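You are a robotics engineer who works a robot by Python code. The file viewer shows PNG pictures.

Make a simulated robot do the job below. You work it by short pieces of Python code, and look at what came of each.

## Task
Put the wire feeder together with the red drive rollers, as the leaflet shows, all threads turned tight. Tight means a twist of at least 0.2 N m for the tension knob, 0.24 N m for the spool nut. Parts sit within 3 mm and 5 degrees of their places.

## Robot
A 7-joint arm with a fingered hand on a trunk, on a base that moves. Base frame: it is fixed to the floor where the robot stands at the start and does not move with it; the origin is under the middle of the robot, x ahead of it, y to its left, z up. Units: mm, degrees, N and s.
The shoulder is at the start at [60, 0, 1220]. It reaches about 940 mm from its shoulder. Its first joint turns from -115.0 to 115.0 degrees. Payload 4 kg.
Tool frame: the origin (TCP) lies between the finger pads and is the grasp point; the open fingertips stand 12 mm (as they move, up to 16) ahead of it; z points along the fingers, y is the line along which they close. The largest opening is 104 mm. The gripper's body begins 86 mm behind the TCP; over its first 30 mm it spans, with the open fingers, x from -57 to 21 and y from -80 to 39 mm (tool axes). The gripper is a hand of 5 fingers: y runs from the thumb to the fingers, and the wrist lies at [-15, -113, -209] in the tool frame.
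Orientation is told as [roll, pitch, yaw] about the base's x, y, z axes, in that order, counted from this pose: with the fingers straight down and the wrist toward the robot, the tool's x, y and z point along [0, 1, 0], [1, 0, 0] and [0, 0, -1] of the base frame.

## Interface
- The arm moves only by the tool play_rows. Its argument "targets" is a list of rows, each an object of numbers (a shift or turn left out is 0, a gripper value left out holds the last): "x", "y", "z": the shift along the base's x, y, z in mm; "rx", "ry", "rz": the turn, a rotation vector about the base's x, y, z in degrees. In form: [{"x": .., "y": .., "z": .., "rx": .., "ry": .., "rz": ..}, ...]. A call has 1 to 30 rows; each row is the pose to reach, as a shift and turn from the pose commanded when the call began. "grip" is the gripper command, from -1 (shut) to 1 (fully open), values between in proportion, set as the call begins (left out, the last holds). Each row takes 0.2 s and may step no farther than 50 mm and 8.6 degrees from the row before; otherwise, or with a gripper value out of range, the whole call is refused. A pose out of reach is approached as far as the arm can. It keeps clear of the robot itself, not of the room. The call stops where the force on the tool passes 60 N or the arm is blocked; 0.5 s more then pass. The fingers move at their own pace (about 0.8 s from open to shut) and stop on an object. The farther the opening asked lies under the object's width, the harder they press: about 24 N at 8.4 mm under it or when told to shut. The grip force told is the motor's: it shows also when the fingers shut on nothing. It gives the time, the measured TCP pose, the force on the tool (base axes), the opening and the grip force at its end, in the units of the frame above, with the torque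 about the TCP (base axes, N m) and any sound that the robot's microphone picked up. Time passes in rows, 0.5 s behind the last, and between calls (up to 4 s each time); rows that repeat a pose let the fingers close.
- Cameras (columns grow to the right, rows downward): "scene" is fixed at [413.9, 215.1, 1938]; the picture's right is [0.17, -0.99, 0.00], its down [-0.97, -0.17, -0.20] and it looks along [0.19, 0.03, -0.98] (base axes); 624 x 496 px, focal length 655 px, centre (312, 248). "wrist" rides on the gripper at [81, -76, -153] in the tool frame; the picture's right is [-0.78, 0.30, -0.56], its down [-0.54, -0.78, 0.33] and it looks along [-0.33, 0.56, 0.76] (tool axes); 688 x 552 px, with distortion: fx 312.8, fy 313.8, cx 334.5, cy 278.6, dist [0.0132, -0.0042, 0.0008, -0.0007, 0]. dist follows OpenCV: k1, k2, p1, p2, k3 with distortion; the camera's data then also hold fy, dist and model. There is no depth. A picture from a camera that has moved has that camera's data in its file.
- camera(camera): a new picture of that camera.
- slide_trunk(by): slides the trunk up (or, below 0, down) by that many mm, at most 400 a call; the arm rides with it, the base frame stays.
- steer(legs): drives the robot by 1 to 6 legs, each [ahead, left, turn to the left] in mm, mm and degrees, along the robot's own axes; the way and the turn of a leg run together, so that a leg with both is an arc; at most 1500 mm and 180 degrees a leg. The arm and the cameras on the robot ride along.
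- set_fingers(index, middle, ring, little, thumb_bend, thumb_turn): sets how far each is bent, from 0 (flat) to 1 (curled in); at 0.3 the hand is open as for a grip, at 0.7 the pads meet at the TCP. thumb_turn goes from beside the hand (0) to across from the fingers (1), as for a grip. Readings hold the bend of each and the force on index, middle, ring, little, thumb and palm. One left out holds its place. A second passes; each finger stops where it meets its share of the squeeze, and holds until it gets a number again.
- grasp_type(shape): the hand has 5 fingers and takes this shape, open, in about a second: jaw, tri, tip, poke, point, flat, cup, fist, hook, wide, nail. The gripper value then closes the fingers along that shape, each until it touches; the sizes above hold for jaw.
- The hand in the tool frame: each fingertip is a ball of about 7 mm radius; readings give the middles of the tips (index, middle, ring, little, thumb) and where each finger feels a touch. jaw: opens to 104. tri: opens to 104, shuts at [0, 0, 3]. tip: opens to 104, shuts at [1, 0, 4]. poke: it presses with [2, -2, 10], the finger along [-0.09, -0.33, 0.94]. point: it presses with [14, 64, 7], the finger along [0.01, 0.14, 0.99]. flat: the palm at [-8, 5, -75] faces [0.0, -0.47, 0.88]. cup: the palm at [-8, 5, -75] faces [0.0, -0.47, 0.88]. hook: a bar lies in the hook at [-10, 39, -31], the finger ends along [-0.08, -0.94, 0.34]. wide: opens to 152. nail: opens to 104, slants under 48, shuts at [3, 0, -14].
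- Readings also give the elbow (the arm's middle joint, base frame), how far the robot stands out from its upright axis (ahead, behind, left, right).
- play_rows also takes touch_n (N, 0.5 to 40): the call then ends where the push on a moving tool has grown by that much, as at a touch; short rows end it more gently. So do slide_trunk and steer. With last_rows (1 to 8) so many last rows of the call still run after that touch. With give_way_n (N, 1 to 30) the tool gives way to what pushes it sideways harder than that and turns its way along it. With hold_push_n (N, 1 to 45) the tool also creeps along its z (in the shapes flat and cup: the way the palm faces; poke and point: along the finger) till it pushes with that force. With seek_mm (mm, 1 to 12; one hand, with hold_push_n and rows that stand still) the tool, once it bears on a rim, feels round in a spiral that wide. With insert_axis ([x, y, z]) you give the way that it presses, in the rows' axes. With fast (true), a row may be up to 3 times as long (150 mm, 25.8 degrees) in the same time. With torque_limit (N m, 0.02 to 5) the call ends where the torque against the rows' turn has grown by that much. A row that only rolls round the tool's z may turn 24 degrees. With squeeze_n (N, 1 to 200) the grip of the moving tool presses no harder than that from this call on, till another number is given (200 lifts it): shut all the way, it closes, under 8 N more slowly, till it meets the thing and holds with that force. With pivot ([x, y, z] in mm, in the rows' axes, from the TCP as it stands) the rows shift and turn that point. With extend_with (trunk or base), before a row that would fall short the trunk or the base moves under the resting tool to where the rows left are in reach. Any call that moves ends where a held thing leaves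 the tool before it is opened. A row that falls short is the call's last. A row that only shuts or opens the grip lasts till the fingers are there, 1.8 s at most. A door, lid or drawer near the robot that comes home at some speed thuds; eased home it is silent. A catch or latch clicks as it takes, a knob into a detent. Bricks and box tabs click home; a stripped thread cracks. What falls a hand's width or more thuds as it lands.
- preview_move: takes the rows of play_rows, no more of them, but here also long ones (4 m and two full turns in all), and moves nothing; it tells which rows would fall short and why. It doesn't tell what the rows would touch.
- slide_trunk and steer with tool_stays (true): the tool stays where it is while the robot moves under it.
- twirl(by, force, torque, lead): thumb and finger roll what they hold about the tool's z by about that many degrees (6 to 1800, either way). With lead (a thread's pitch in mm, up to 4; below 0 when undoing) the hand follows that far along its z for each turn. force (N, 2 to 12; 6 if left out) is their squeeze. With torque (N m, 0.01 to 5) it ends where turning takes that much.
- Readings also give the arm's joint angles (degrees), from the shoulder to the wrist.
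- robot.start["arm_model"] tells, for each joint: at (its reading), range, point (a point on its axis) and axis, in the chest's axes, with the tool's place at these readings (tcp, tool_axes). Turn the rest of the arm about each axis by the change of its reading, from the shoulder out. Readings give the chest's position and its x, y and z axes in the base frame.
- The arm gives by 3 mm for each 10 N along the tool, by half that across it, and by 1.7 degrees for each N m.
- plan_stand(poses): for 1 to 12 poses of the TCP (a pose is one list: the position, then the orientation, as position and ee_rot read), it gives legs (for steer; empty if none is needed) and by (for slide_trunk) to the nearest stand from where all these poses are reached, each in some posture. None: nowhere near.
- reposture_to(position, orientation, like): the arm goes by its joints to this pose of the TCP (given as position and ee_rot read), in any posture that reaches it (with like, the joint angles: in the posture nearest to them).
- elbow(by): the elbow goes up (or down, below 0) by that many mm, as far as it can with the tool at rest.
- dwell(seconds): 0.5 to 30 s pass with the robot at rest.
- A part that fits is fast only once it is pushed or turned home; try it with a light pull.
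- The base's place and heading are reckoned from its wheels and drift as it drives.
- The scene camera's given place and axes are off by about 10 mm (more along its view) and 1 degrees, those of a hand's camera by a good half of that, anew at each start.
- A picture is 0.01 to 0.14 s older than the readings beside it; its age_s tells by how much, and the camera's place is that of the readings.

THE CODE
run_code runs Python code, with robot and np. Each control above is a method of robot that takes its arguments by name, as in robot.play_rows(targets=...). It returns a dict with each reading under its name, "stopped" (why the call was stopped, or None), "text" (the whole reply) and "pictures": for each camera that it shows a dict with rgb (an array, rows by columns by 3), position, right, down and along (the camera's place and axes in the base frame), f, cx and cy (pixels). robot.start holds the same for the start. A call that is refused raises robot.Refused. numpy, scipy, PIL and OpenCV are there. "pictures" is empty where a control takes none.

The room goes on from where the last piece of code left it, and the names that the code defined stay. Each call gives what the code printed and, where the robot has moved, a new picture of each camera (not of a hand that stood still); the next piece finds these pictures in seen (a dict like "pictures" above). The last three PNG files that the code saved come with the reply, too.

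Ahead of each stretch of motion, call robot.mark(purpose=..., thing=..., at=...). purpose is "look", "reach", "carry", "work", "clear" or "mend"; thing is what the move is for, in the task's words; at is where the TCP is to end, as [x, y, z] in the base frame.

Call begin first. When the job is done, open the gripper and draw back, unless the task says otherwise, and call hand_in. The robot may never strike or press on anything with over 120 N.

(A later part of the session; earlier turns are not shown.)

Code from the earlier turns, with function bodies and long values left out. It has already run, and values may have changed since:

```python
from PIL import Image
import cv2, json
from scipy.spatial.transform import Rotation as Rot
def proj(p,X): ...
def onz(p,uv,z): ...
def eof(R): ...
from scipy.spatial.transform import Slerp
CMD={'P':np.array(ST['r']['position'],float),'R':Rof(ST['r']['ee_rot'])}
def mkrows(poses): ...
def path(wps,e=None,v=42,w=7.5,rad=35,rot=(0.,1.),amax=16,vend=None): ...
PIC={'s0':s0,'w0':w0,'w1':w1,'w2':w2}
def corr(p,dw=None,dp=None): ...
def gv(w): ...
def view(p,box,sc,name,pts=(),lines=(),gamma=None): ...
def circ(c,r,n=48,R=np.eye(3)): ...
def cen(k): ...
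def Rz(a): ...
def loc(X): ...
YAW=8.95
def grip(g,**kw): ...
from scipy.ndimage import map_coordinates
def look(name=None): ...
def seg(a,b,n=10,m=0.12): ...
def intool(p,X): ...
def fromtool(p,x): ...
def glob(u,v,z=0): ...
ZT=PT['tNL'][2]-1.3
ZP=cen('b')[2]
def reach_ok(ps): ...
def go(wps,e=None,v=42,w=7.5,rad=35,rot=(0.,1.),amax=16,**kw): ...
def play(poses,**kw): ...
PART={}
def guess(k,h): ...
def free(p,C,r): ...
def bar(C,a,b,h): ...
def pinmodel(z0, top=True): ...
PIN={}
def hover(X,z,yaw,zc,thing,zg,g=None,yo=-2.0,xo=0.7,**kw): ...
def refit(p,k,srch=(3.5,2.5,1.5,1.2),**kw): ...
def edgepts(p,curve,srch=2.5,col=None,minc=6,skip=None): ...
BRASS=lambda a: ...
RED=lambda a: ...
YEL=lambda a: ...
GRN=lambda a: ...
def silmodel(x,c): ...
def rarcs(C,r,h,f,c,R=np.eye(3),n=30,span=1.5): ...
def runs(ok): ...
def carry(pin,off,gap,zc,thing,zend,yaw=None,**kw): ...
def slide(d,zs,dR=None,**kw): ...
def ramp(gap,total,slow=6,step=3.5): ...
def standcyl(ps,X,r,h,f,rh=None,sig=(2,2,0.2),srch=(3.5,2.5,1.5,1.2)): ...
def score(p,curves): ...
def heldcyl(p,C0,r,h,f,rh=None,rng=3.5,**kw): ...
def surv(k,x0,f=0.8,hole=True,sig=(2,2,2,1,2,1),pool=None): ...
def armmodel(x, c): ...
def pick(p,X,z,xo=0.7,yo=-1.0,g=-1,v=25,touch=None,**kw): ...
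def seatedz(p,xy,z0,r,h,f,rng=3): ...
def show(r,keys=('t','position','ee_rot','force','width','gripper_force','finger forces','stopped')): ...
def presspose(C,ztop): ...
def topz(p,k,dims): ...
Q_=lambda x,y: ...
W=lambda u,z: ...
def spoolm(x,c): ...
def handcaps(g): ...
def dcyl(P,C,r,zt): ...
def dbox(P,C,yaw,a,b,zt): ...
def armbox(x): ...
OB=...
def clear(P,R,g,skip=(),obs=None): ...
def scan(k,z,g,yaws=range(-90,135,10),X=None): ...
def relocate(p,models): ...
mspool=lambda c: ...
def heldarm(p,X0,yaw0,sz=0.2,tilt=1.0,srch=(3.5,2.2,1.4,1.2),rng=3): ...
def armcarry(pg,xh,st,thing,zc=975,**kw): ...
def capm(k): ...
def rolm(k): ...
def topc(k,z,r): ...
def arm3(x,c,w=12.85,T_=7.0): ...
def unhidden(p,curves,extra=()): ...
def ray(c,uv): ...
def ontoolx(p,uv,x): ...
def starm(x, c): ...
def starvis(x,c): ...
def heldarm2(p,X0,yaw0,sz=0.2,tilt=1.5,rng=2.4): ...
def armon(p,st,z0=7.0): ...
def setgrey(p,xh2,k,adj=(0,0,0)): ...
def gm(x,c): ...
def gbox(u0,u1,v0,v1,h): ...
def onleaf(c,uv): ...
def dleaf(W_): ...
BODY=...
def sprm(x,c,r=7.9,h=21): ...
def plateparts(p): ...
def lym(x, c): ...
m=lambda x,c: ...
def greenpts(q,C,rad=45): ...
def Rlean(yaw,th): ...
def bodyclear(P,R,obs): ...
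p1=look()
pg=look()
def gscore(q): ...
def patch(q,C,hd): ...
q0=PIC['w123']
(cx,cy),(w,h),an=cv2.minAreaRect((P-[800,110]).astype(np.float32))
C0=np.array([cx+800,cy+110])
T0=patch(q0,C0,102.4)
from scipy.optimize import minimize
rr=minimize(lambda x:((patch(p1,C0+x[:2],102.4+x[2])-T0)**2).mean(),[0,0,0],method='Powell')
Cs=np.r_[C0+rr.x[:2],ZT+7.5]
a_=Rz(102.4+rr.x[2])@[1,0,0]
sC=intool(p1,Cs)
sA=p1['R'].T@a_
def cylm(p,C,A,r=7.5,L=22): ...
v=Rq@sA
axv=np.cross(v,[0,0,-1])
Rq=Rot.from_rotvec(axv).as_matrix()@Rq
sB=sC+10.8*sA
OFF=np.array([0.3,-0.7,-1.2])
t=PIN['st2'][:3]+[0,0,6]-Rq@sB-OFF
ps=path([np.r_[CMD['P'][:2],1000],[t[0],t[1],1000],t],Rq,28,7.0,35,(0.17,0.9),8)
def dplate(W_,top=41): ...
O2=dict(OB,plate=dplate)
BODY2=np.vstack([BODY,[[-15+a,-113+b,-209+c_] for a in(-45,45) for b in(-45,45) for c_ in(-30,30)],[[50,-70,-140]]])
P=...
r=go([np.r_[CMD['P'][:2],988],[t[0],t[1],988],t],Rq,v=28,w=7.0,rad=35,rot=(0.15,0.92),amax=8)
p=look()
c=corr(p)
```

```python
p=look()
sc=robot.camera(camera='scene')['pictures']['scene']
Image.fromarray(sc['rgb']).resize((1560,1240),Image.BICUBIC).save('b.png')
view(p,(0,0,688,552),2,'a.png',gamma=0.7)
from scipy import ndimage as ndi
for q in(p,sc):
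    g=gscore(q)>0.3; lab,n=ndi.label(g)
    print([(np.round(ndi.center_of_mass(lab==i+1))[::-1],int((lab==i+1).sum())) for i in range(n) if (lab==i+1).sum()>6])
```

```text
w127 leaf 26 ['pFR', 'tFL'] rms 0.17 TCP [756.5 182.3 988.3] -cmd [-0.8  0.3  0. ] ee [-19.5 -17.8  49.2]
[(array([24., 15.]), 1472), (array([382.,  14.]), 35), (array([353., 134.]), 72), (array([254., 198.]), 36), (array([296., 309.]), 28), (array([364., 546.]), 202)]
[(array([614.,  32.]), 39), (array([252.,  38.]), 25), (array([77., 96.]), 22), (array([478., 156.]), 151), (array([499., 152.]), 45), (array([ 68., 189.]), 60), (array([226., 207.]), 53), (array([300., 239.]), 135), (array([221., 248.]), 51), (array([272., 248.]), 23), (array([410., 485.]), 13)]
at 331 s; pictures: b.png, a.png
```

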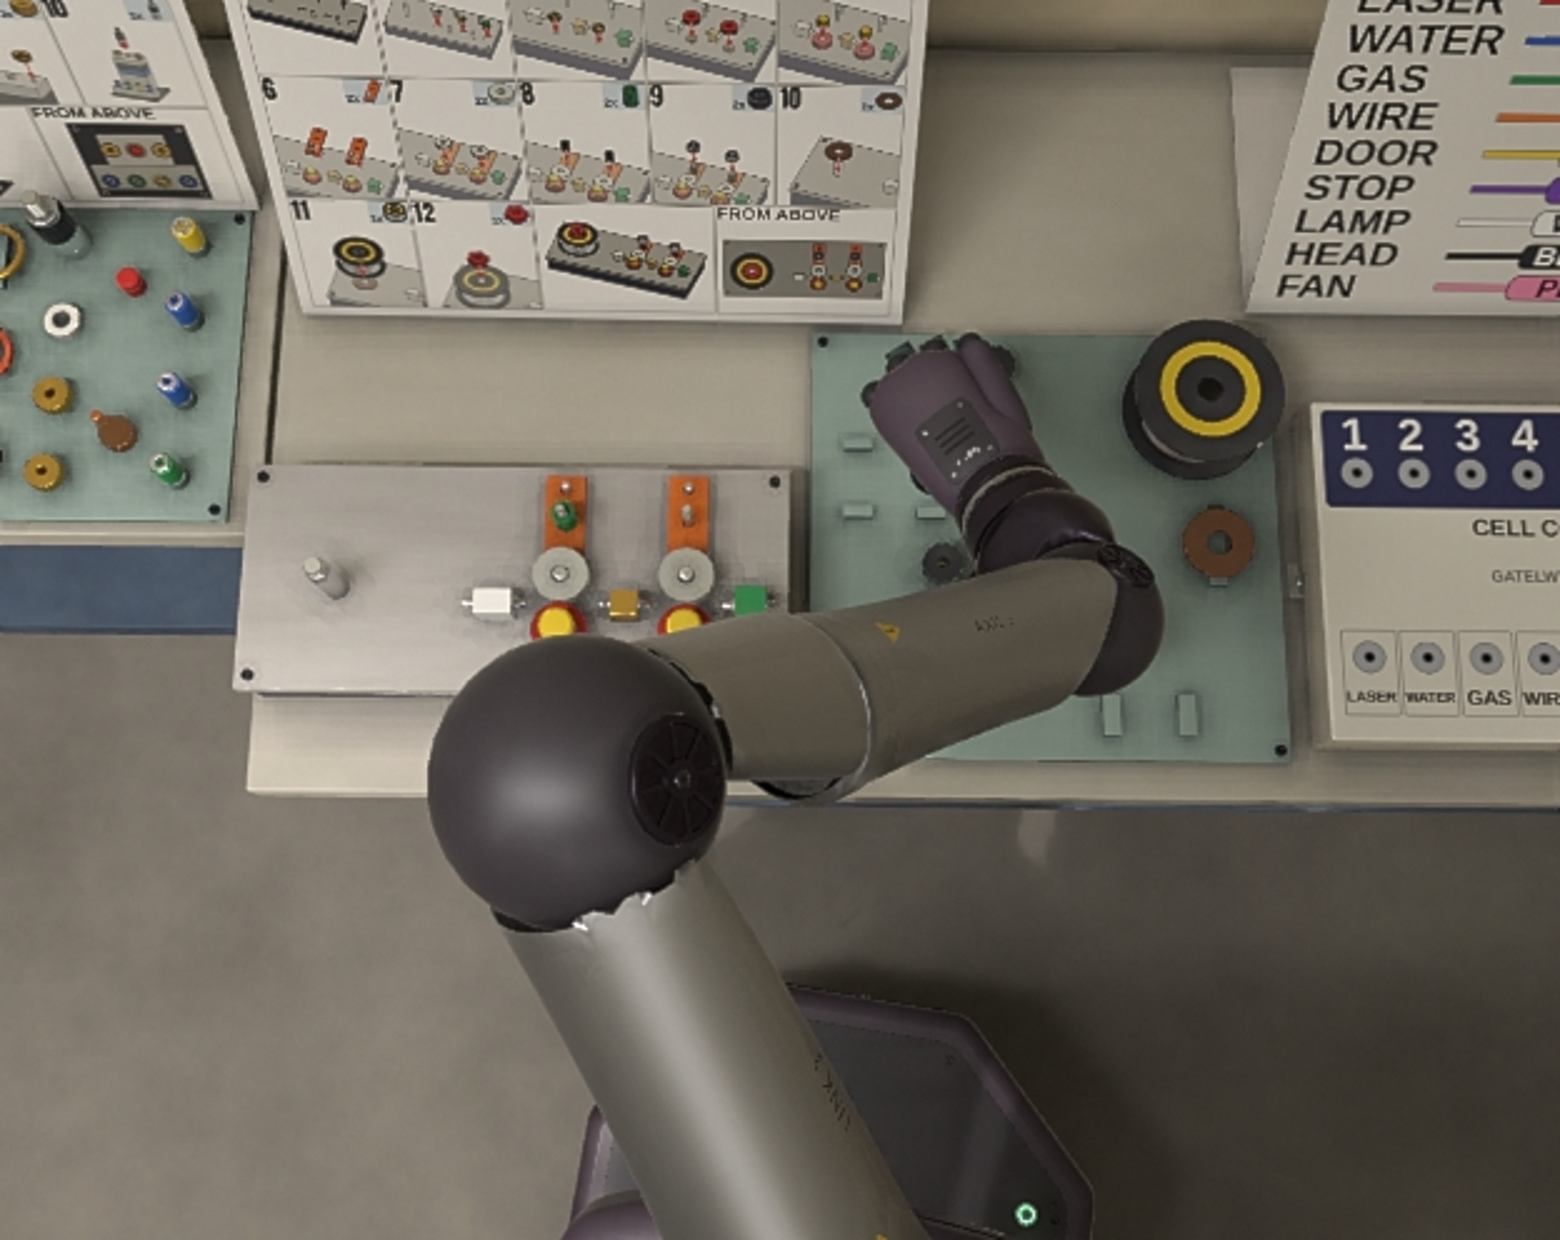

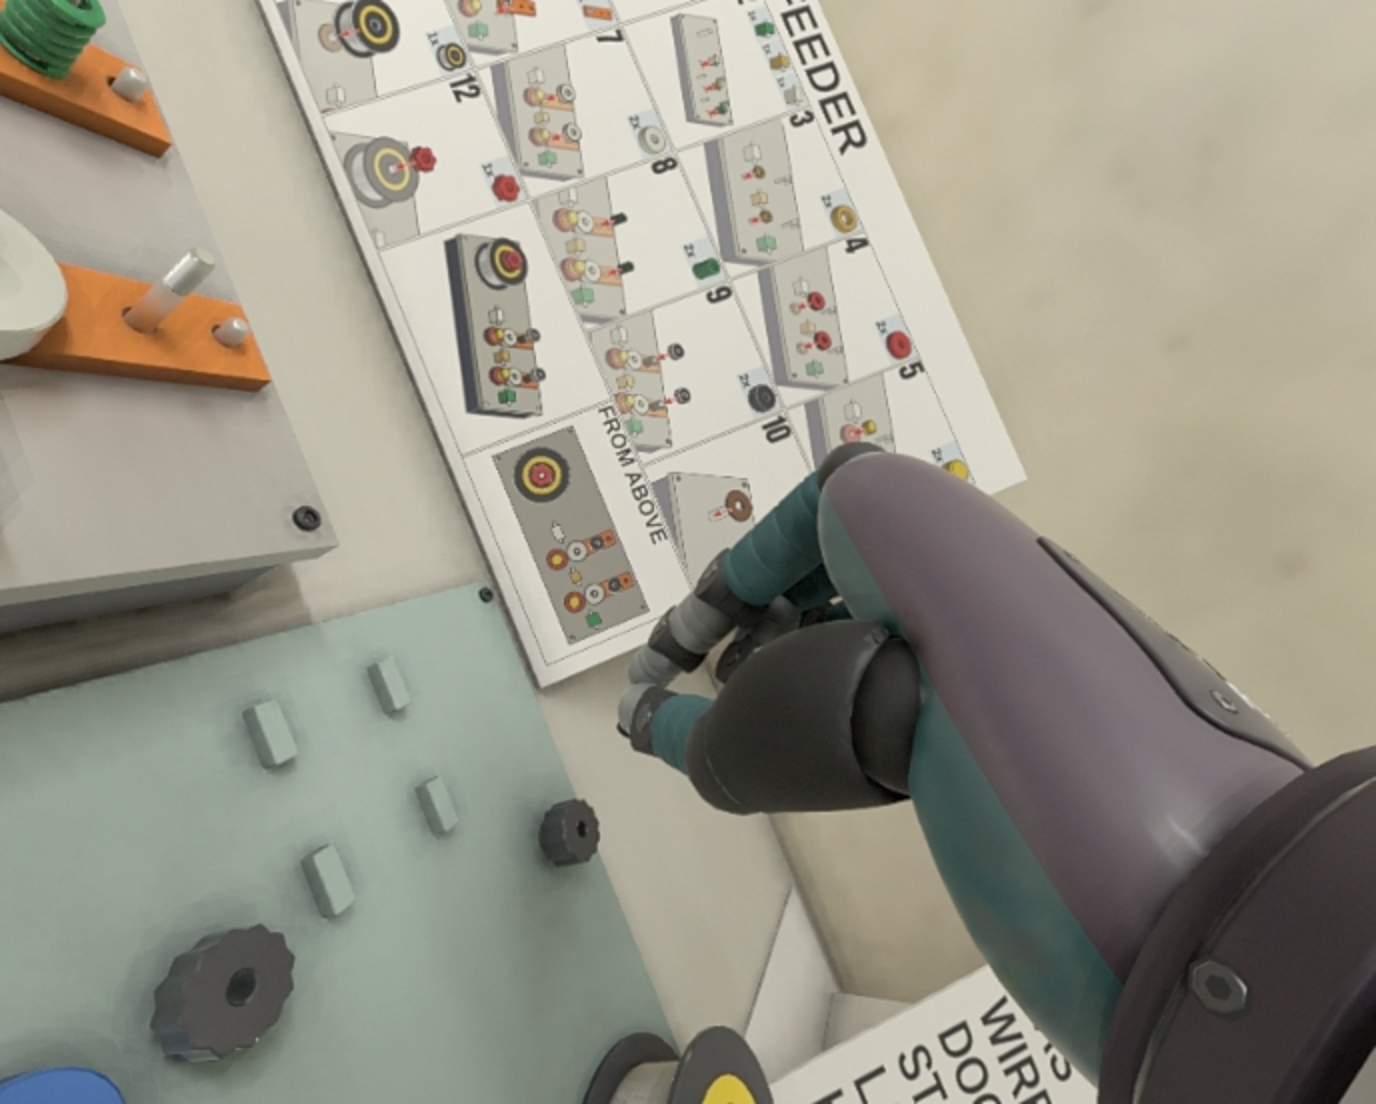

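```python
robot.mark(purpose='look',thing='green spring',at=[700,150,1000])
r=go([[700,150,1000]],[0,0,85],grip=gv(30)); show(r); print(r['joint angles'])
p=look()
sc=robot.camera(camera='scene')['pictures']['scene']
view(p,(0,0,688,552),2,'a.png',gamma=0.7)
for q in(p,sc):
    g=gscore(q)>0.3; lab,n=ndi.label(g)
    print([(np.round(ndi.center_of_mass(lab==i+1))[::-1],int((lab==i+1).sum())) for i in range(n) if (lab==i+1).sum()>6])
```

```text
{'t': 333.8, 'position': [698.9, 150.7, 1000.6], 'ee_rot': [0.4, 0.0, 84.8], 'force': [0.6, -0.4, -0.1], 'width': 31.9, 'gripper_force': 0.1, 'finger forces': [0.0, 0.0, 0.1, 0.0, 0.0, 0.0], 'stopped': None}
[-25.6, 63.7, -56.7, 87.5, -94.7, -88.2, 42.3]
w128 leaf 16 ['pNR', 'pFR'] rms 0.10 TCP [ 699.7  150.6 1000. ] -cmd [-0.3  0.6 -0. ] ee [ 0.3  0.1 84.7]
[(array([305.,   3.]), 72), (array([324.,   6.]), 23), (array([496.,  20.]), 9), (array([348.,  59.]), 107), (array([409.,  63.]), 113), (array([265.,  92.]), 234), (array([418., 118.]), 49), (array([322., 143.]), 229), (array([590., 136.]), 29), (array([247., 150.]), 325), (array([249., 206.]), 802), (array([526., 227.]), 59), (array([193., 264.]), 494), (array([683., 359.]), 75)]
[(array([614.,  32.]), 38), (array([252.,  38.]), 28), (array([77., 95.]), 21), (array([ 68., 189.]), 58), (array([226., 207.]), 54), (array([222., 249.]), 64), (array([223., 255.]), 7), (array([410., 484.]), 14)]
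at 334 s; pictures: scene, wrist, a.png
```

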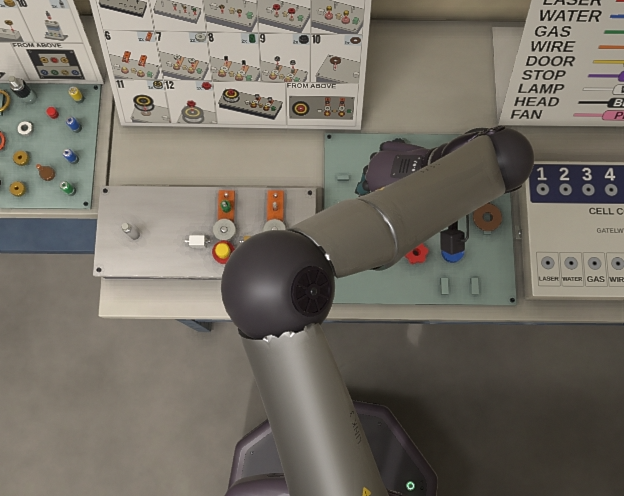

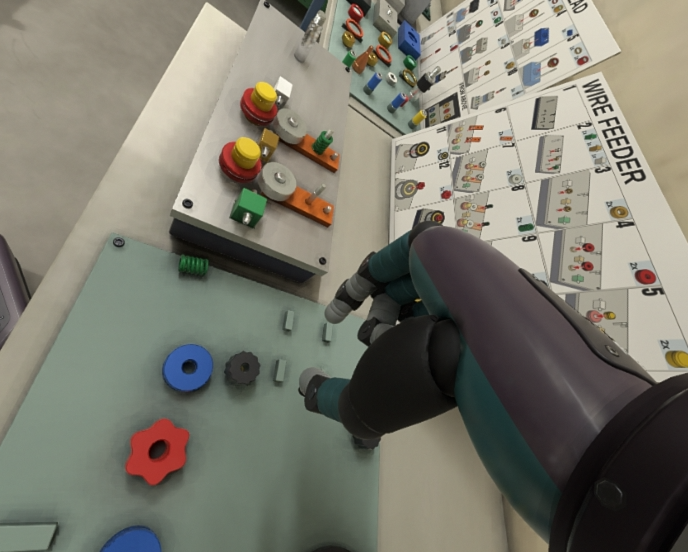

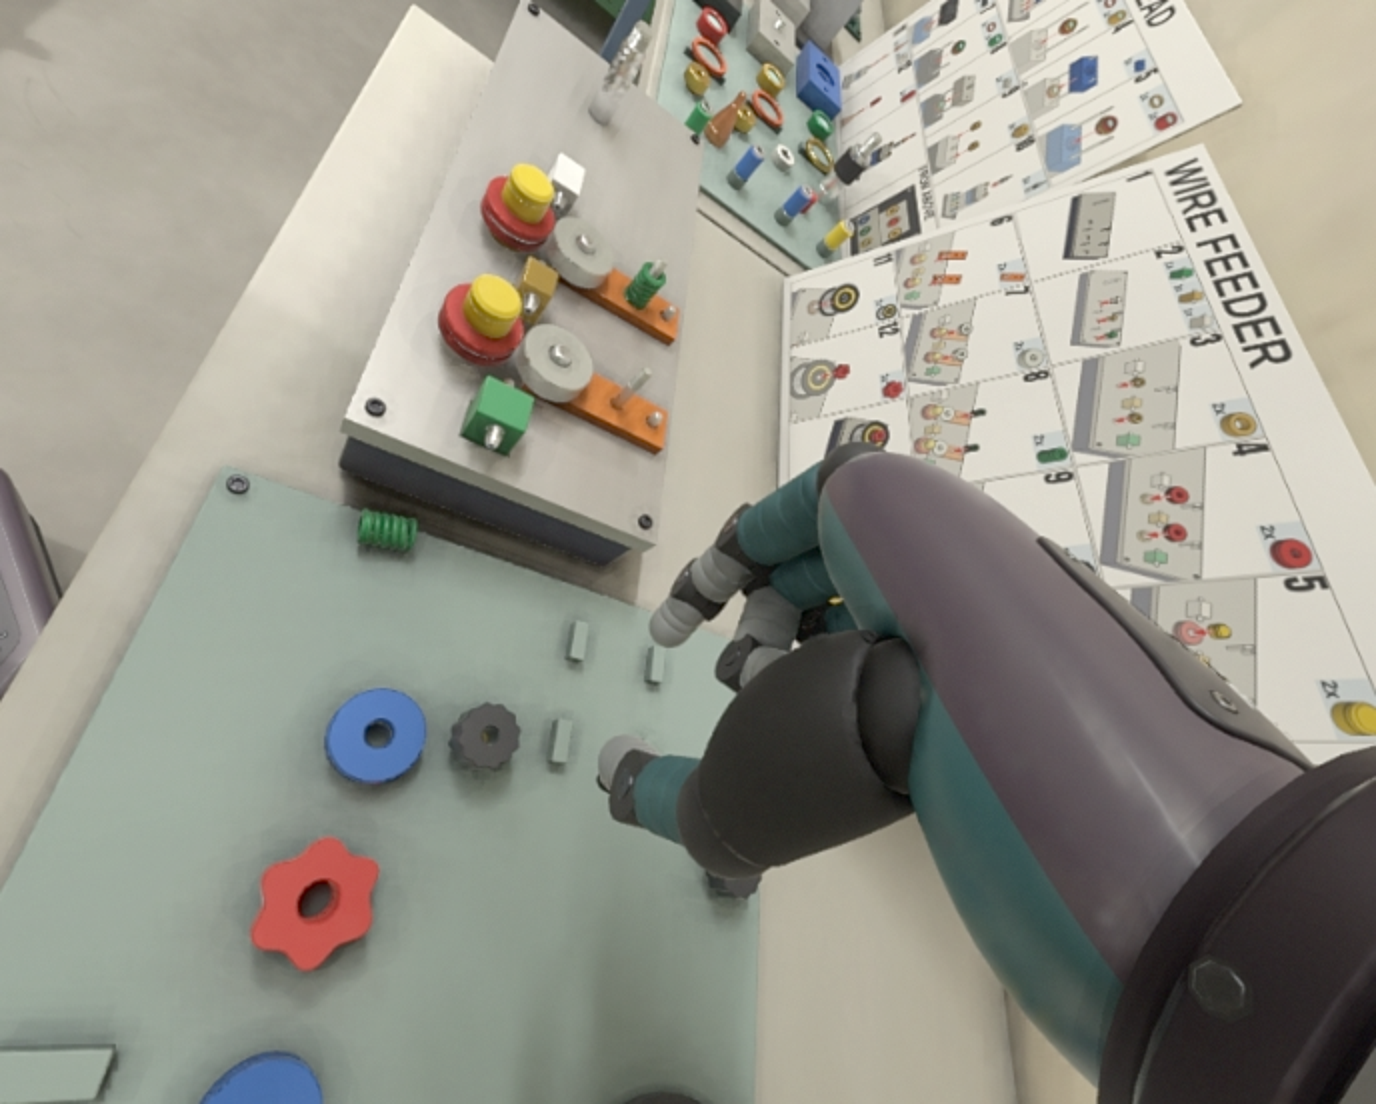

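```python
c=corr(p); C=onz(c,(193,264),ZT+7.6)
P=greenpts(p,C,25)[:,:2]; (cx,cy),(w,h),an=cv2.minAreaRect((P-C[:2]).astype(np.float32))
if w<h: w,h,an=h,w,an+90
LS=np.array([cx+C[0],cy+C[1],(an+90)%180-90]); print(LS,w,h,loc(np.r_[LS[:2],ZT]))
K1=onz(c,(244.5,367.3),ZT+19.2); print('knob1',K1,PART['knob1'])
print('blue1',onz(c,(189,366.5),ZT+12),PART['blue1'])
print('plate corner',loc(onz(c,(172,210.5),ZP)),loc(onz(c,(327,271.5),ZP)),'tray edge',loc(onz(c,(250,281),ZT)))
view(p,(140,190,320,410),5,'a.png',gamma=0.7,lines=lym(np.r_[LS,22,7.5],c)+rarcs(K1,13.4,13,1,c)+rarcs(PART['blue1'][:3],18,12,1,c))
```

```text
[617.7 217.   19.3] 24.74159812927246 17.02373695373535 [ -23.7 -127.6  -43. ]
knob1 [691.1 147.3 885.6] [710.2 173.2 885.7  13.4  13.2   3.2]
blue1 [651.1 134.6 878.4] [651.8 135.1 877.4  18. ]
plate corner [ -54.5 -105.6    0. ] [  92.8 -104.5    0. ] tray edge [  30.4 -122.1  -43. ]
at 334 s; pictures: a.png
```

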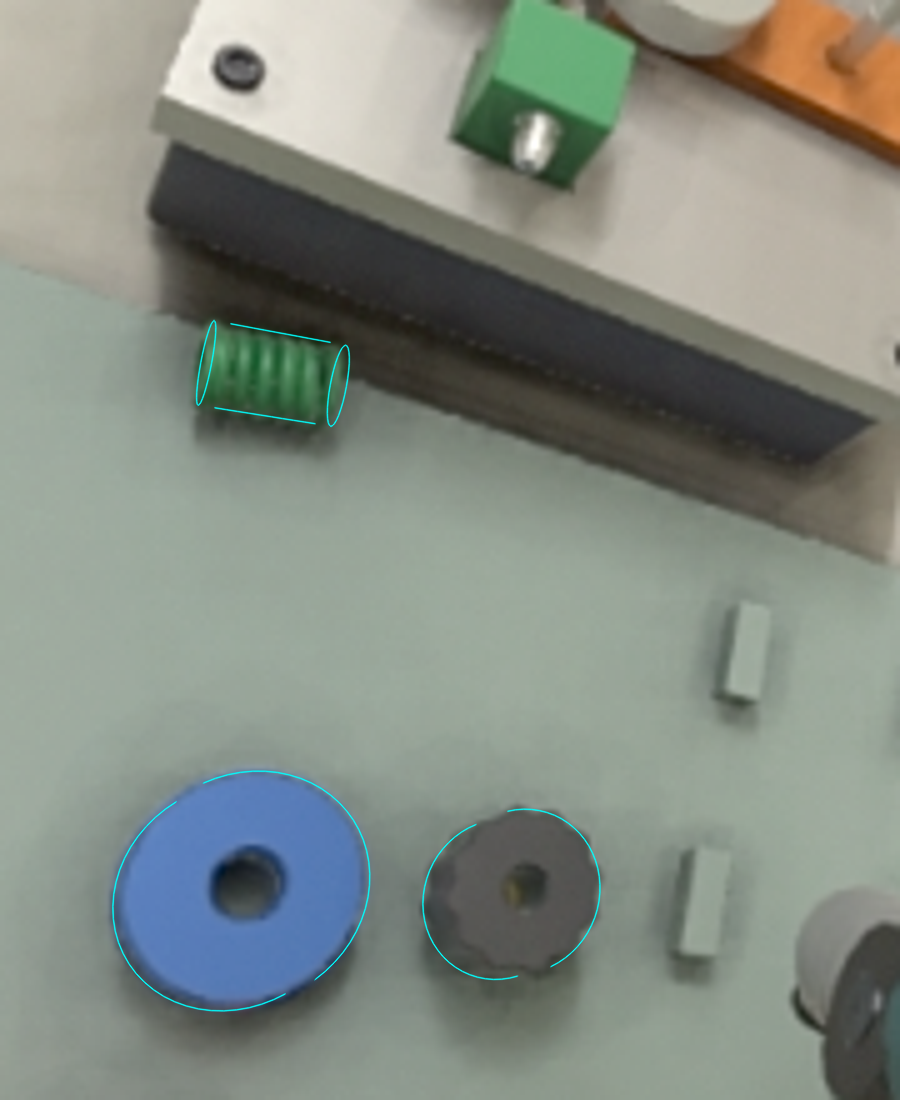

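```python
PART['knob1'][:2]=K1[:2]; OB['knob1']=lambda W_:dcyl(W_,K1,13.6,ZT+19.5)
def dplate(W_):
    L=(W_-cen('b'))@Rz(-YAW).T; z=W_[:,2]-ZP
    b=lambda u0,u1,v0,v1,h:np.linalg.norm(np.c_[np.maximum(0,np.maximum(u0-L[:,0],L[:,0]-u1)),np.maximum(0,np.maximum(v0-L[:,1],L[:,1]-v1)),np.maximum(0,z-h)],axis=1)
    return np.min([b(-56,95,-105,249,0),b(-37,37,-58,58,23),b(-11,11,-92,92,23),b(-4,4,-101,101,18),b(-30,-7,-51,51,35),b(47,64,32,48,40),b(-15,5,174,194,70),b(8,87,-53,53,8),b(74,81,-43,43,16)],axis=0)
OB['plate']=dplate
for th in(0,-10,-15,-20):
    Rp=Rlean(LS[2],th); Pp=np.r_[LS[:2],ZT+9.5]-Rp@[0.5,-0.5,3.6]; print(th,clear(Pp,Rp,24,('tray',)),bodyclear(Pp,Rp,OB))
Rp=Rlean(LS[2],-12); Pp=np.r_[LS[:2],ZT+9.5]-Rp@[0.5,-0.5,3.6]
robot.mark(purpose='mend',thing='green spring',at=[float(v) for v in Pp])
t=Pp+[0,0,32]
ps=path([[t[0]+3,t[1]-8,965],t],Rp,40,7.5,35,(0,0.75),14); reach_ok(ps)
print(min(clear(P,R,24,('tray',)) for P,R in ps))
r=play(ps,grip=gv(34)); show(r); print(r['joint angles'],r['fingertips'])
p=look(); c=corr(p)
P=greenpts(p,np.r_[LS[:2],ZT+7.5],24)[:,:2]; (cx,cy),(w,h),an=cv2.minAreaRect((P-LS[:2]).astype(np.float32)); print(cx,cy,w,h,an)
view(p,(240,290,380,420),7,'a.png',gamma=0.6,lines=lym(np.r_[LS,22,7.5],c))
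```

```text
0 (2.9, 'plate', 'index') (33.5, 'plate')
-10 (8.7, 'plate', 'index') (41.6, 'plate')
-15 (10.7, 'plate', 'index') (46.5, 'plate')
-20 (11.5, 'plate', 'index') (51.1, 'plate')
(11.3, 'plate', 'index')
{'t': 336.9, 'position': [619.1, 216.2, 912.7], 'ee_rot': [12.2, 0.3, 19.2], 'force': [0.5, -0.2, 0.0], 'width': 35.3, 'gripper_force': 0.0, 'finger forces': [0.0, 0.0, 0.0, 0.0, 0.1, 0.0], 'stopped': None}
[-42.5, 63.4, -47.0, 121.4, -50.2, -59.0, 68.9] [[-0.1, 25.0, 4.3], [-7.9, -4.2, -47.3], [-25.3, -7.0, -55.3], [-35.9, -7.6, -62.3], [0.3, -24.7, 4.0]]
w129 leaf 13 ['pNR', 'pFR', 'tFL', 'tNL'] rms 0.24 TCP [618.5 215.5 911.6] -cmd [-0.1 -0.6  0.3] ee [12.2  0.4 19.1]
-0.3371114730834961 -0.09935855865478516 26.795581817626953 15.014978408813477 15.960833549499512
at 337 s; pictures: scene, wrist, a.png
```

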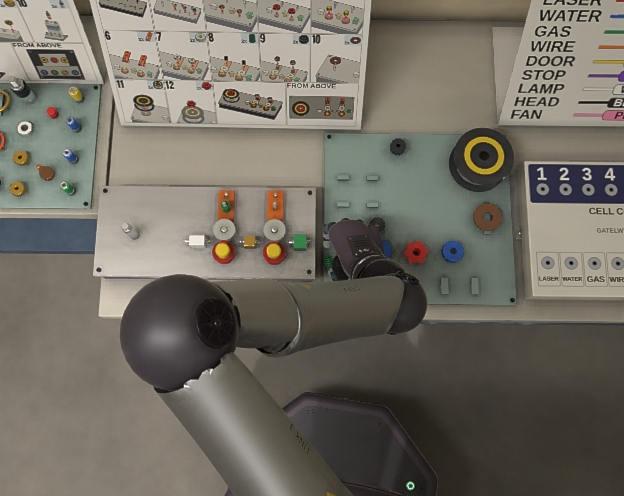

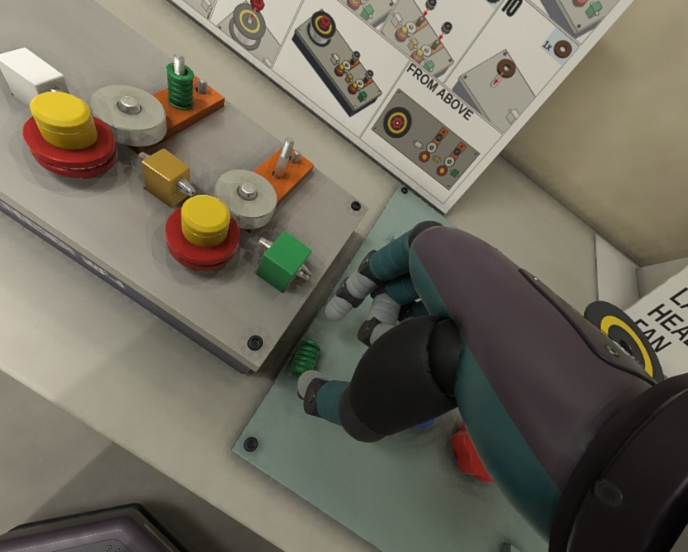

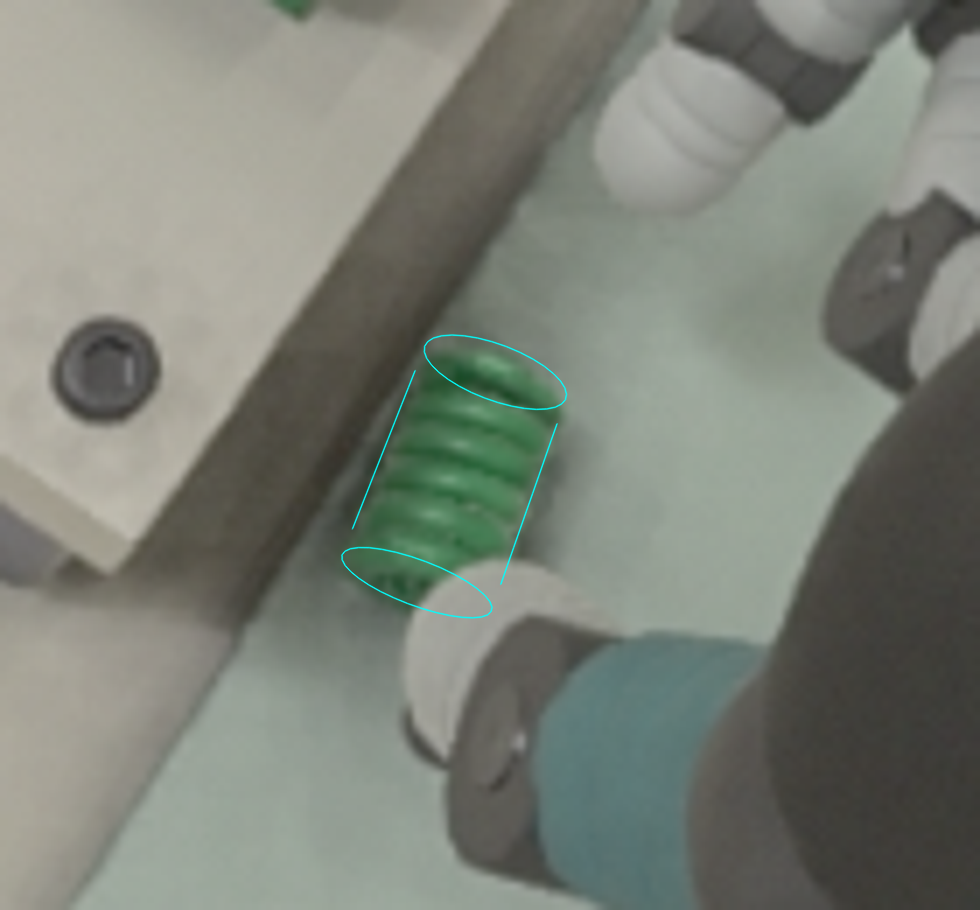

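```python
d=np.r_[LS[:2]+[-0.5,-0.2],ZT+8.8]-Rp@[0.3,-0.3,3.8]-p['P']; H=-d[2]; print(d)
r=slide(d,[6,14,21,H-6,H-3.5,H-2,H-1,H,H+0.8,H+1.6],touch_n=2); show(r)
r=grip(-1,squeeze_n=7); show(r); print(r['fingertips'][0],r['fingertips'][4],r.get('touch'))
p1=look()
r=slide([0,0],[-2,-6,-11]); show(r); print(r['fingertips'][0],r['fingertips'][4],r.get('touch'))
pg=look()
Image.fromarray(np.hstack([view(q,(280,300,370,390),7,None,gamma=0.6) for q in(p1,pg)])).save('a.png')
```

```text
[ -0.6   0.4 -32.7]
{'t': 340.0, 'position': [618.2, 215.9, 877.8], 'ee_rot': [12.2, 0.3, 19.2], 'force': [0.1, 0.0, 1.6], 'width': 35.4, 'gripper_force': 0.0, 'finger forces': [0.4, 0.0, 0.1, 0.0, 1.1, 0.0], 'stopped': "stopped in row 10: the force on the tool changed by as much as was asked; the commanded pose now lies on the row's line, as far along as the tool got"}
{'t': 340.8, 'position': [617.9, 215.8, 878.1], 'ee_rot': [12.2, 0.3, 19.2], 'force': [-0.8, -0.1, 3.5], 'width': 20.1, 'gripper_force': 0.1, 'finger forces': [0.6, 0.1, 0.0, 0.0, 3.4, 0.1], 'stopped': None} mean force: [-0.21, -0.46, 2.28]
[-0.2, 15.8, 3.6] [1.3, -17.8, 2.6] [[2.0, 12.1, 2.4], None, None, None, [-4.5, -18.9, 10.8]]
w130 leaf 10 ['pNR', 'pFR', 'tNL'] rms 0.07 TCP [617.7 216.1 878.4] -cmd [-0.3 -0.3  0.6] ee [12.1  0.5 19.1]
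{'t': 342.0, 'position': [618.5, 216.0, 889.4], 'ee_rot': [12.2, 0.3, 19.2], 'force': [0.8, -0.1, 0.5], 'width': 16.7, 'gripper_force': 2.8, 'finger forces': [2.4, 0.1, 0.1, 0.1, 2.4, 0.1], 'stopped': None}
[-0.5, 15.4, 4.5] [-0.1, -17.4, 2.8] [[0.7, 11.5, 2.5], None, None, None, [1.2, -11.1, 1.2]]
w131 leaf 12 ['pNR', 'pFR', 'tFL', 'tNL'] rms 0.22 TCP [617.6 216.7 889. ] -cmd [-0.4  0.2  0.2] ee [12.2  0.5 19.2]
at 342 s; pictures: scene, wrist, a.png
```

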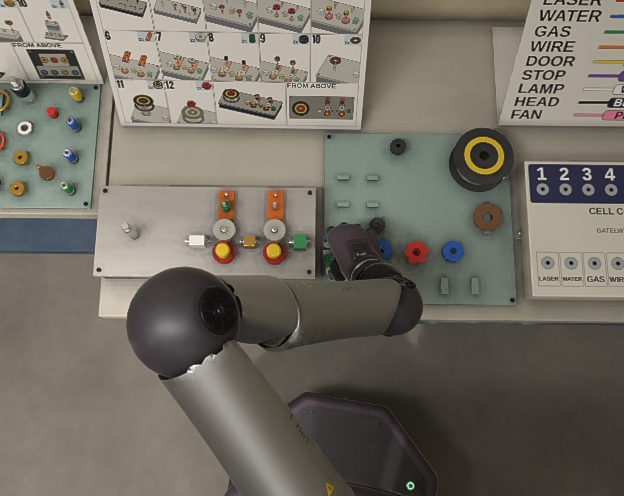

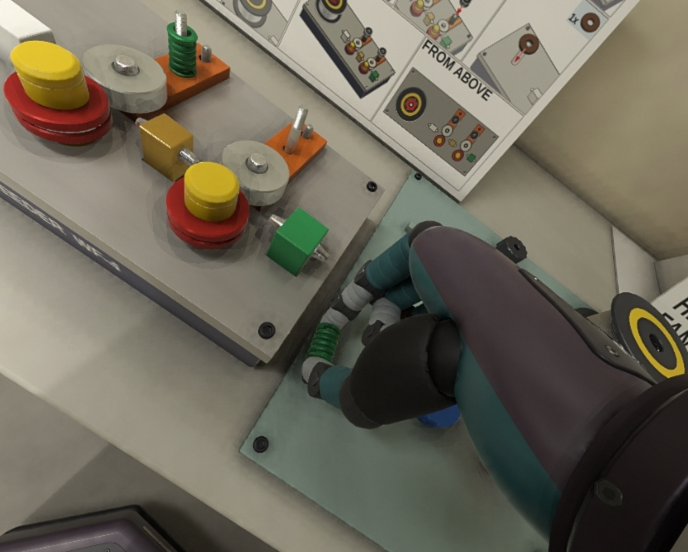

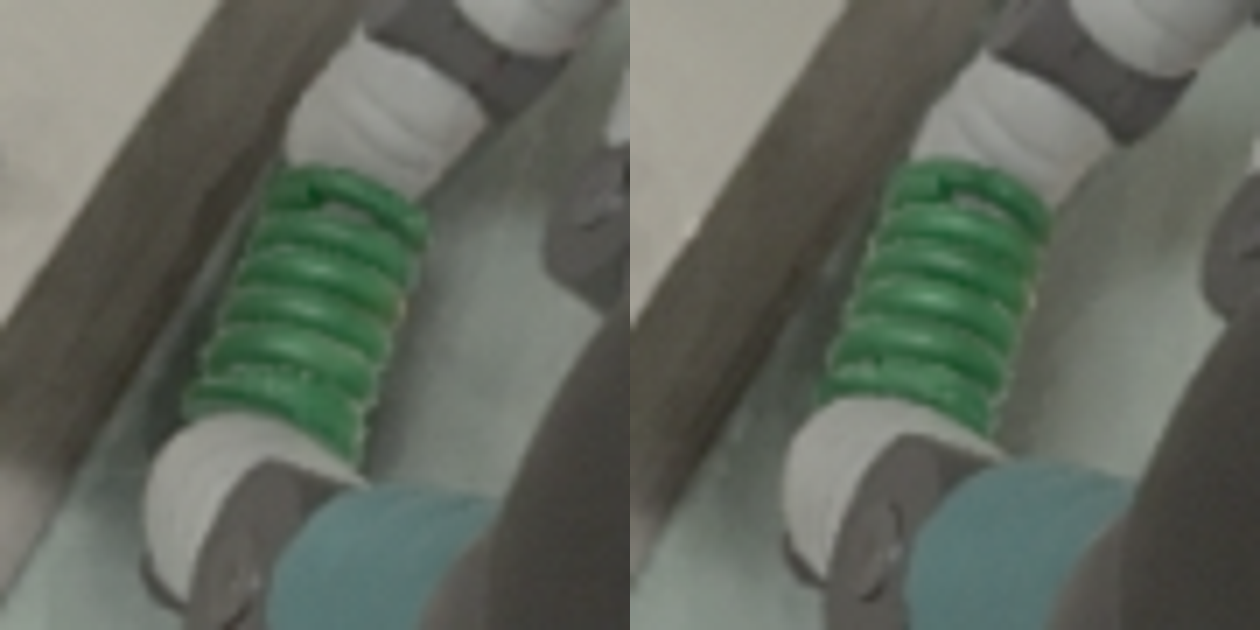

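```python
Rt=Rlean(YAW+90,-12); Ct=glob(80,-290,0); Ct[2]=ZT+8.8; Pt=Ct-Rt@[0.3,-0.3,3.8]; print(Ct,clear(Pt,Rt,24,('tray',)))
robot.mark(purpose='mend',thing='green spring',at=[float(v) for v in Pt])
ps=path([np.r_[CMD['P'][:2]+[2,-6],ZT+46],np.r_[Pt[:2],ZT+44],Pt+[0,0,5]],Rt,26,7,18,(0.28,0.9),8); reach_ok(ps)
print(len(ps),min(clear(P,R,17,('tray',)) for P,R in ps),min(bodyclear(P,R,OB) for P,R in ps))
assert min(clear(P,R,17,('tray',)) for P,R in ps)[0]>5
r=play(ps); show(r); print(r['fingertips'][0],r['fingertips'][4],r.get('touch'))
p=look(); view(p,(280,300,370,390),7,'a.png',gamma=0.6)
```

```text
[745.4  72.7 875.2] (22.3, 'spool', 'thumb')
19 (11.6, 'plate', 'index') (45.5, 'spool')
{'t': 346.2, 'position': [746.2, 73.7, 884.0], 'ee_rot': [12.5, 0.2, 98.8], 'force': [-0.4, -0.3, -0.5], 'width': 19.5, 'gripper_force': 3.1, 'finger forces': [2.4, 0.1, 0.1, 0.1, 2.5, 0.0], 'stopped': None}
[0.8, 13.9, 2.7] [-0.6, -17.1, 2.7] [[0.9, 10.4, 1.5], None, None, None, [1.2, -10.4, 0.7]]
w132 leaf 19 ['pNR', 'pFR', 'tNL'] rms 0.14 TCP [746.5  73.6 884.2] -cmd [0.  0.5 0.4] ee [12.7  0.3 98.6]
at 346 s; pictures: scene, wrist, a.png
```

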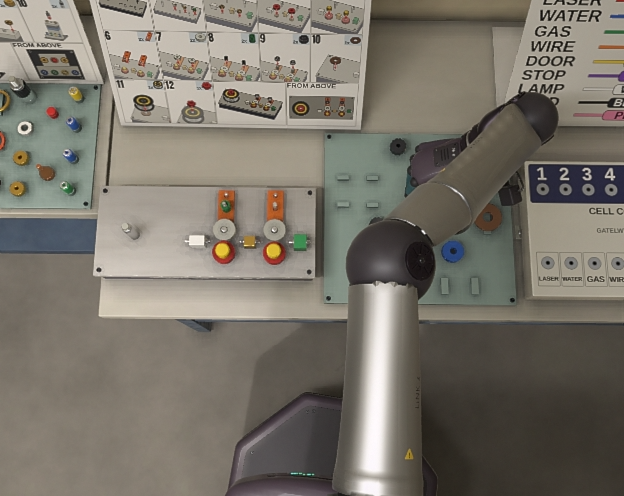

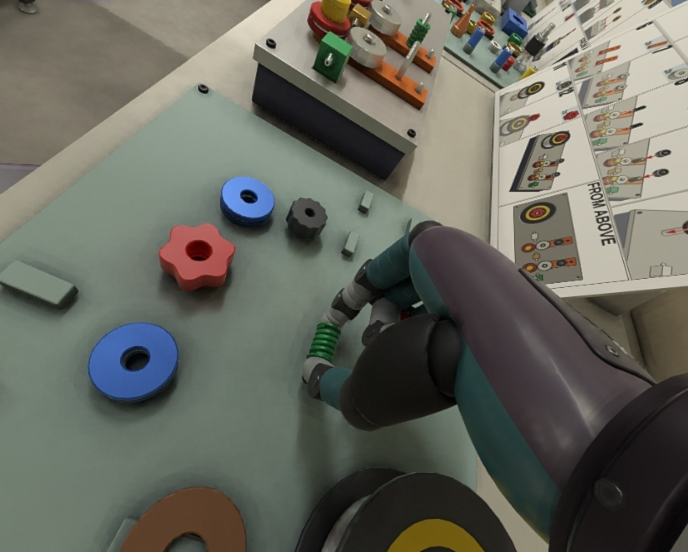

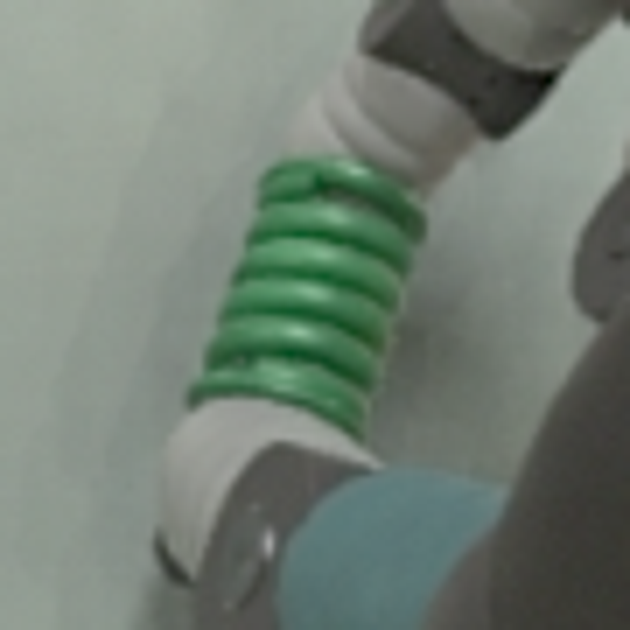

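```python
r=slide([0,0],[2,3.5,4.5,5.2,5.9,6.6],touch_n=1.5); show(r)
r=grip(gv(34)); show(r)
p=look(); c=corr(p)
P=greenpts(p,Ct,30)[:,:2]; (cx,cy),(w,h),an=cv2.minAreaRect((P-Ct[:2]).astype(np.float32))
if w<h: w,h,an=h,w,an+90
LS=np.array([cx+Ct[0],cy+Ct[1],an%180]); print(LS,w,h)
view(p,(270,290,380,400),7,'a.png',gamma=0.6,lines=lym(np.r_[LS,22,7.5],c))
```

```text
{'t': 348.1, 'position': [745.5, 72.8, 877.5], 'ee_rot': [12.4, 0.2, 98.8], 'force': [-0.3, -0.3, 0.2], 'width': 19.4, 'gripper_force': 3.6, 'finger forces': [2.4, 0.0, 0.0, 0.1, 2.6, 0.0], 'stopped': "stopped in row 6: the force on the tool changed by as much as was asked; the commanded pose now lies on the row's line, as far along as the tool got"}
{'t': 349.5, 'position': [745.5, 72.9, 877.6], 'ee_rot': [12.4, 0.2, 98.8], 'force': [-0.3, -0.2, 0.5], 'width': 36.2, 'gripper_force': 0.0, 'finger forces': [0.0, 0.0, 0.0, 0.0, 0.0, 0.1], 'stopped': None} mean force: [-0.31, -0.2, 0.02]
w133 leaf 17 ['pNR', 'pFR', 'tNL'] rms 0.13 TCP [746.2  72.5 878.6] -cmd [-0.3 -0.6  1.1] ee [12.7  0.3 98.6]
[744.4  73.5  98.1] 28.491065979003906 15.310249328613281
at 350 s; pictures: scene, wrist, a.png
```

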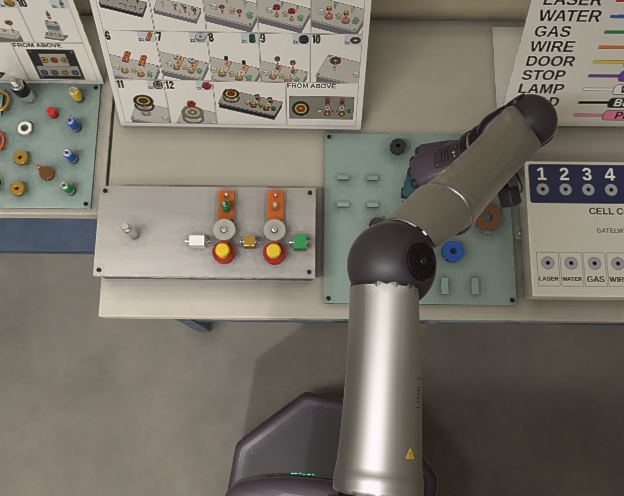

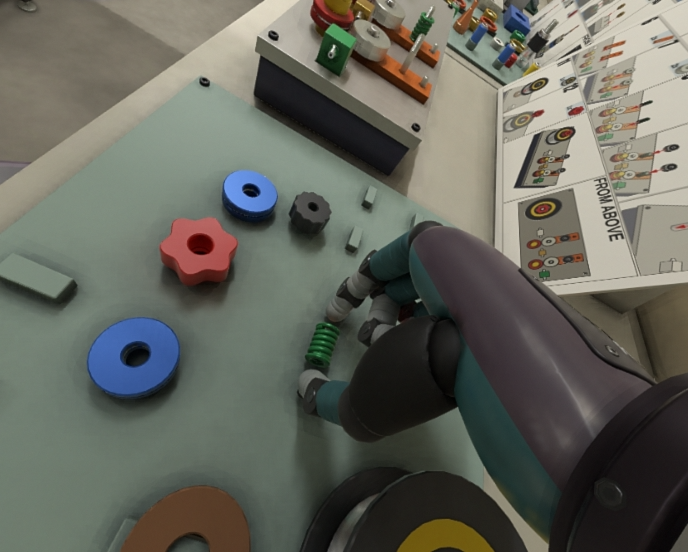

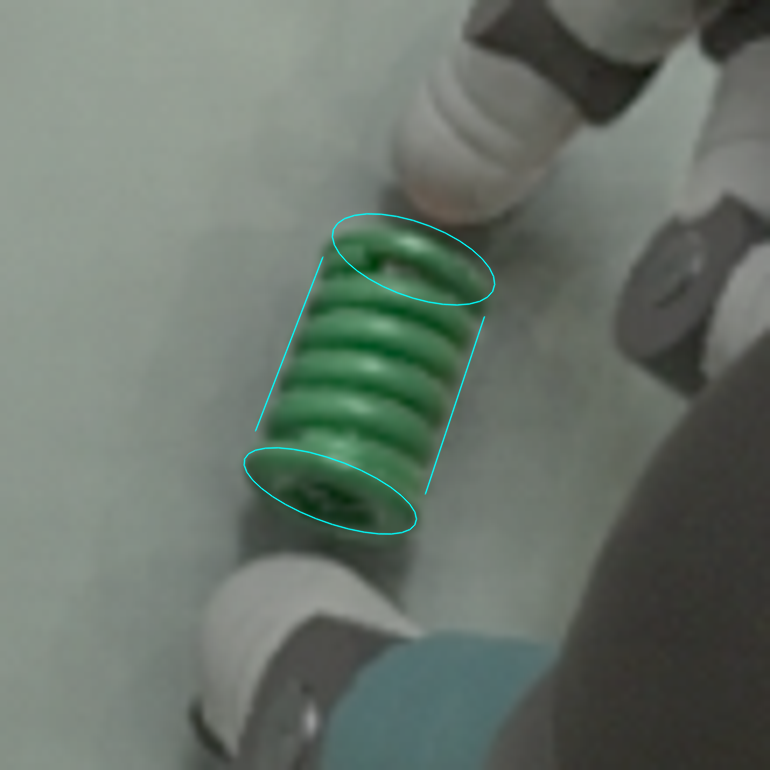

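```python
handcaps_tip=handcaps
def handcaps_nail(g,shut=False):
    I=[((2,g,-14),7),((3,g+14,-24),8.5),((6,.5*g+34,-48),9.5),((11,29,-79),11)]
    T=[((1,-g,-15),7.5),((0,-g-23,-25),10),((0,-.6*g-30,-58),14),((2,-23,-86),20)]
    out=[h for h in handcaps_tip(g) if h[0] in('middle','ring','little')]
    for nm,F_ in(('index',I),('thumb',T)):
        for (a,ra),(b,rb) in zip(F_,F_[1:]):
            for s in np.linspace(0,1,6): out.append((nm,np.array(a)+(np.array(b)-np.array(a))*s,ra+(rb-ra)*s))
    return out
handcaps=handcaps_nail
NP=np.array([1.7,0,-14.5]); O2=dict(OB); O2.pop('tray'); O2['table']=lambda W_:W_[:,2]-ZT+3
def allclear(P,R,g): 
    W_=BODY2@R.T+P; return clear(P,R,g,('tray',)),min((round(float(f(W_).min()),1),k) for k,f in O2.items())
for th in(30,35,40):
    Rp=Rlean(LS[2]-90,th); Pp=np.r_[LS[:2],ZT+8.6]-Rp@NP; print('pick',th,allclear(Pp,Rp,20))
    Rq=Rlean(LS[2]-90,th-90)
    for dz in(0,-6,-10):
        Pq=np.r_[PIN['st2'][:2],ZP+39+dz]-Rq@NP; print('  place',dz,allclear(Pq,Rq,18))
th=38; Rp=Rlean(LS[2]-90,th); Pp=np.r_[LS[:2],ZT+8.6]-Rp@NP; Rq=Rlean(LS[2]-90,th-90); Pq=np.r_[PIN['st2'][:2],ZP+39]-Rq@NP
S=Slerp([0,1],Rot.from_matrix([Rp,Rq]))
poses=[(CMD['P']+[0,0,40],CMD['R']),(Pp+[0,0,40],Rp),(Pp,Rp),(Pp+[0,0,30],Rp)]+[(Pp+[0,0,40]+(Pq-Pp)*s,S(s).as_matrix()) for s in(.25,.5,.75,1)]+[(Pq,Rq)]
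print(robot.preview_move(targets=mkrows(poses))['text'])
```

```text
pick 30 ((14.7, 'star', 'thumb'), (36.8, 'plate'))
  place 0 ((7.0, 'plate', 'little'), (34.4, 'plate'))
  place -6 ((1.0, 'plate', 'little'), (30.7, 'plate'))
  place -10 ((-3.0, 'plate', 'little'), (28.7, 'plate'))
pick 35 ((14.3, 'star', 'thumb'), (24.9, 'plate'))
  place 0 ((8.2, 'plate', 'thumb'), (39.7, 'plate'))
  place -6 ((2.2, 'plate', 'thumb'), (36.6, 'plate'))
  place -10 ((-1.8, 'plate', 'thumb'), (33.9, 'plate'))
pick 40 ((13.9, 'star', 'thumb'), (13.6, 'plate'))
  place 0 ((8.3, 'plate', 'thumb'), (43.3, 'plate'))
  place -6 ((2.3, 'plate', 'thumb'), (40.7, 'plate'))
  place -10 ((-1.7, 'plate', 'thumb'), (39.4, 'plate'))
every row is in reach
fingertips at the last pose, as now bent (base frame): [[704.0, 333.0, 936.0], [683.0, 284.0, 960.0], [682.0, 267.0, 953.0], [683.0, 255.0, 948.0], [656.0, 325.0, 938.0]]
at 350 s; pictures: scene, wrist
```

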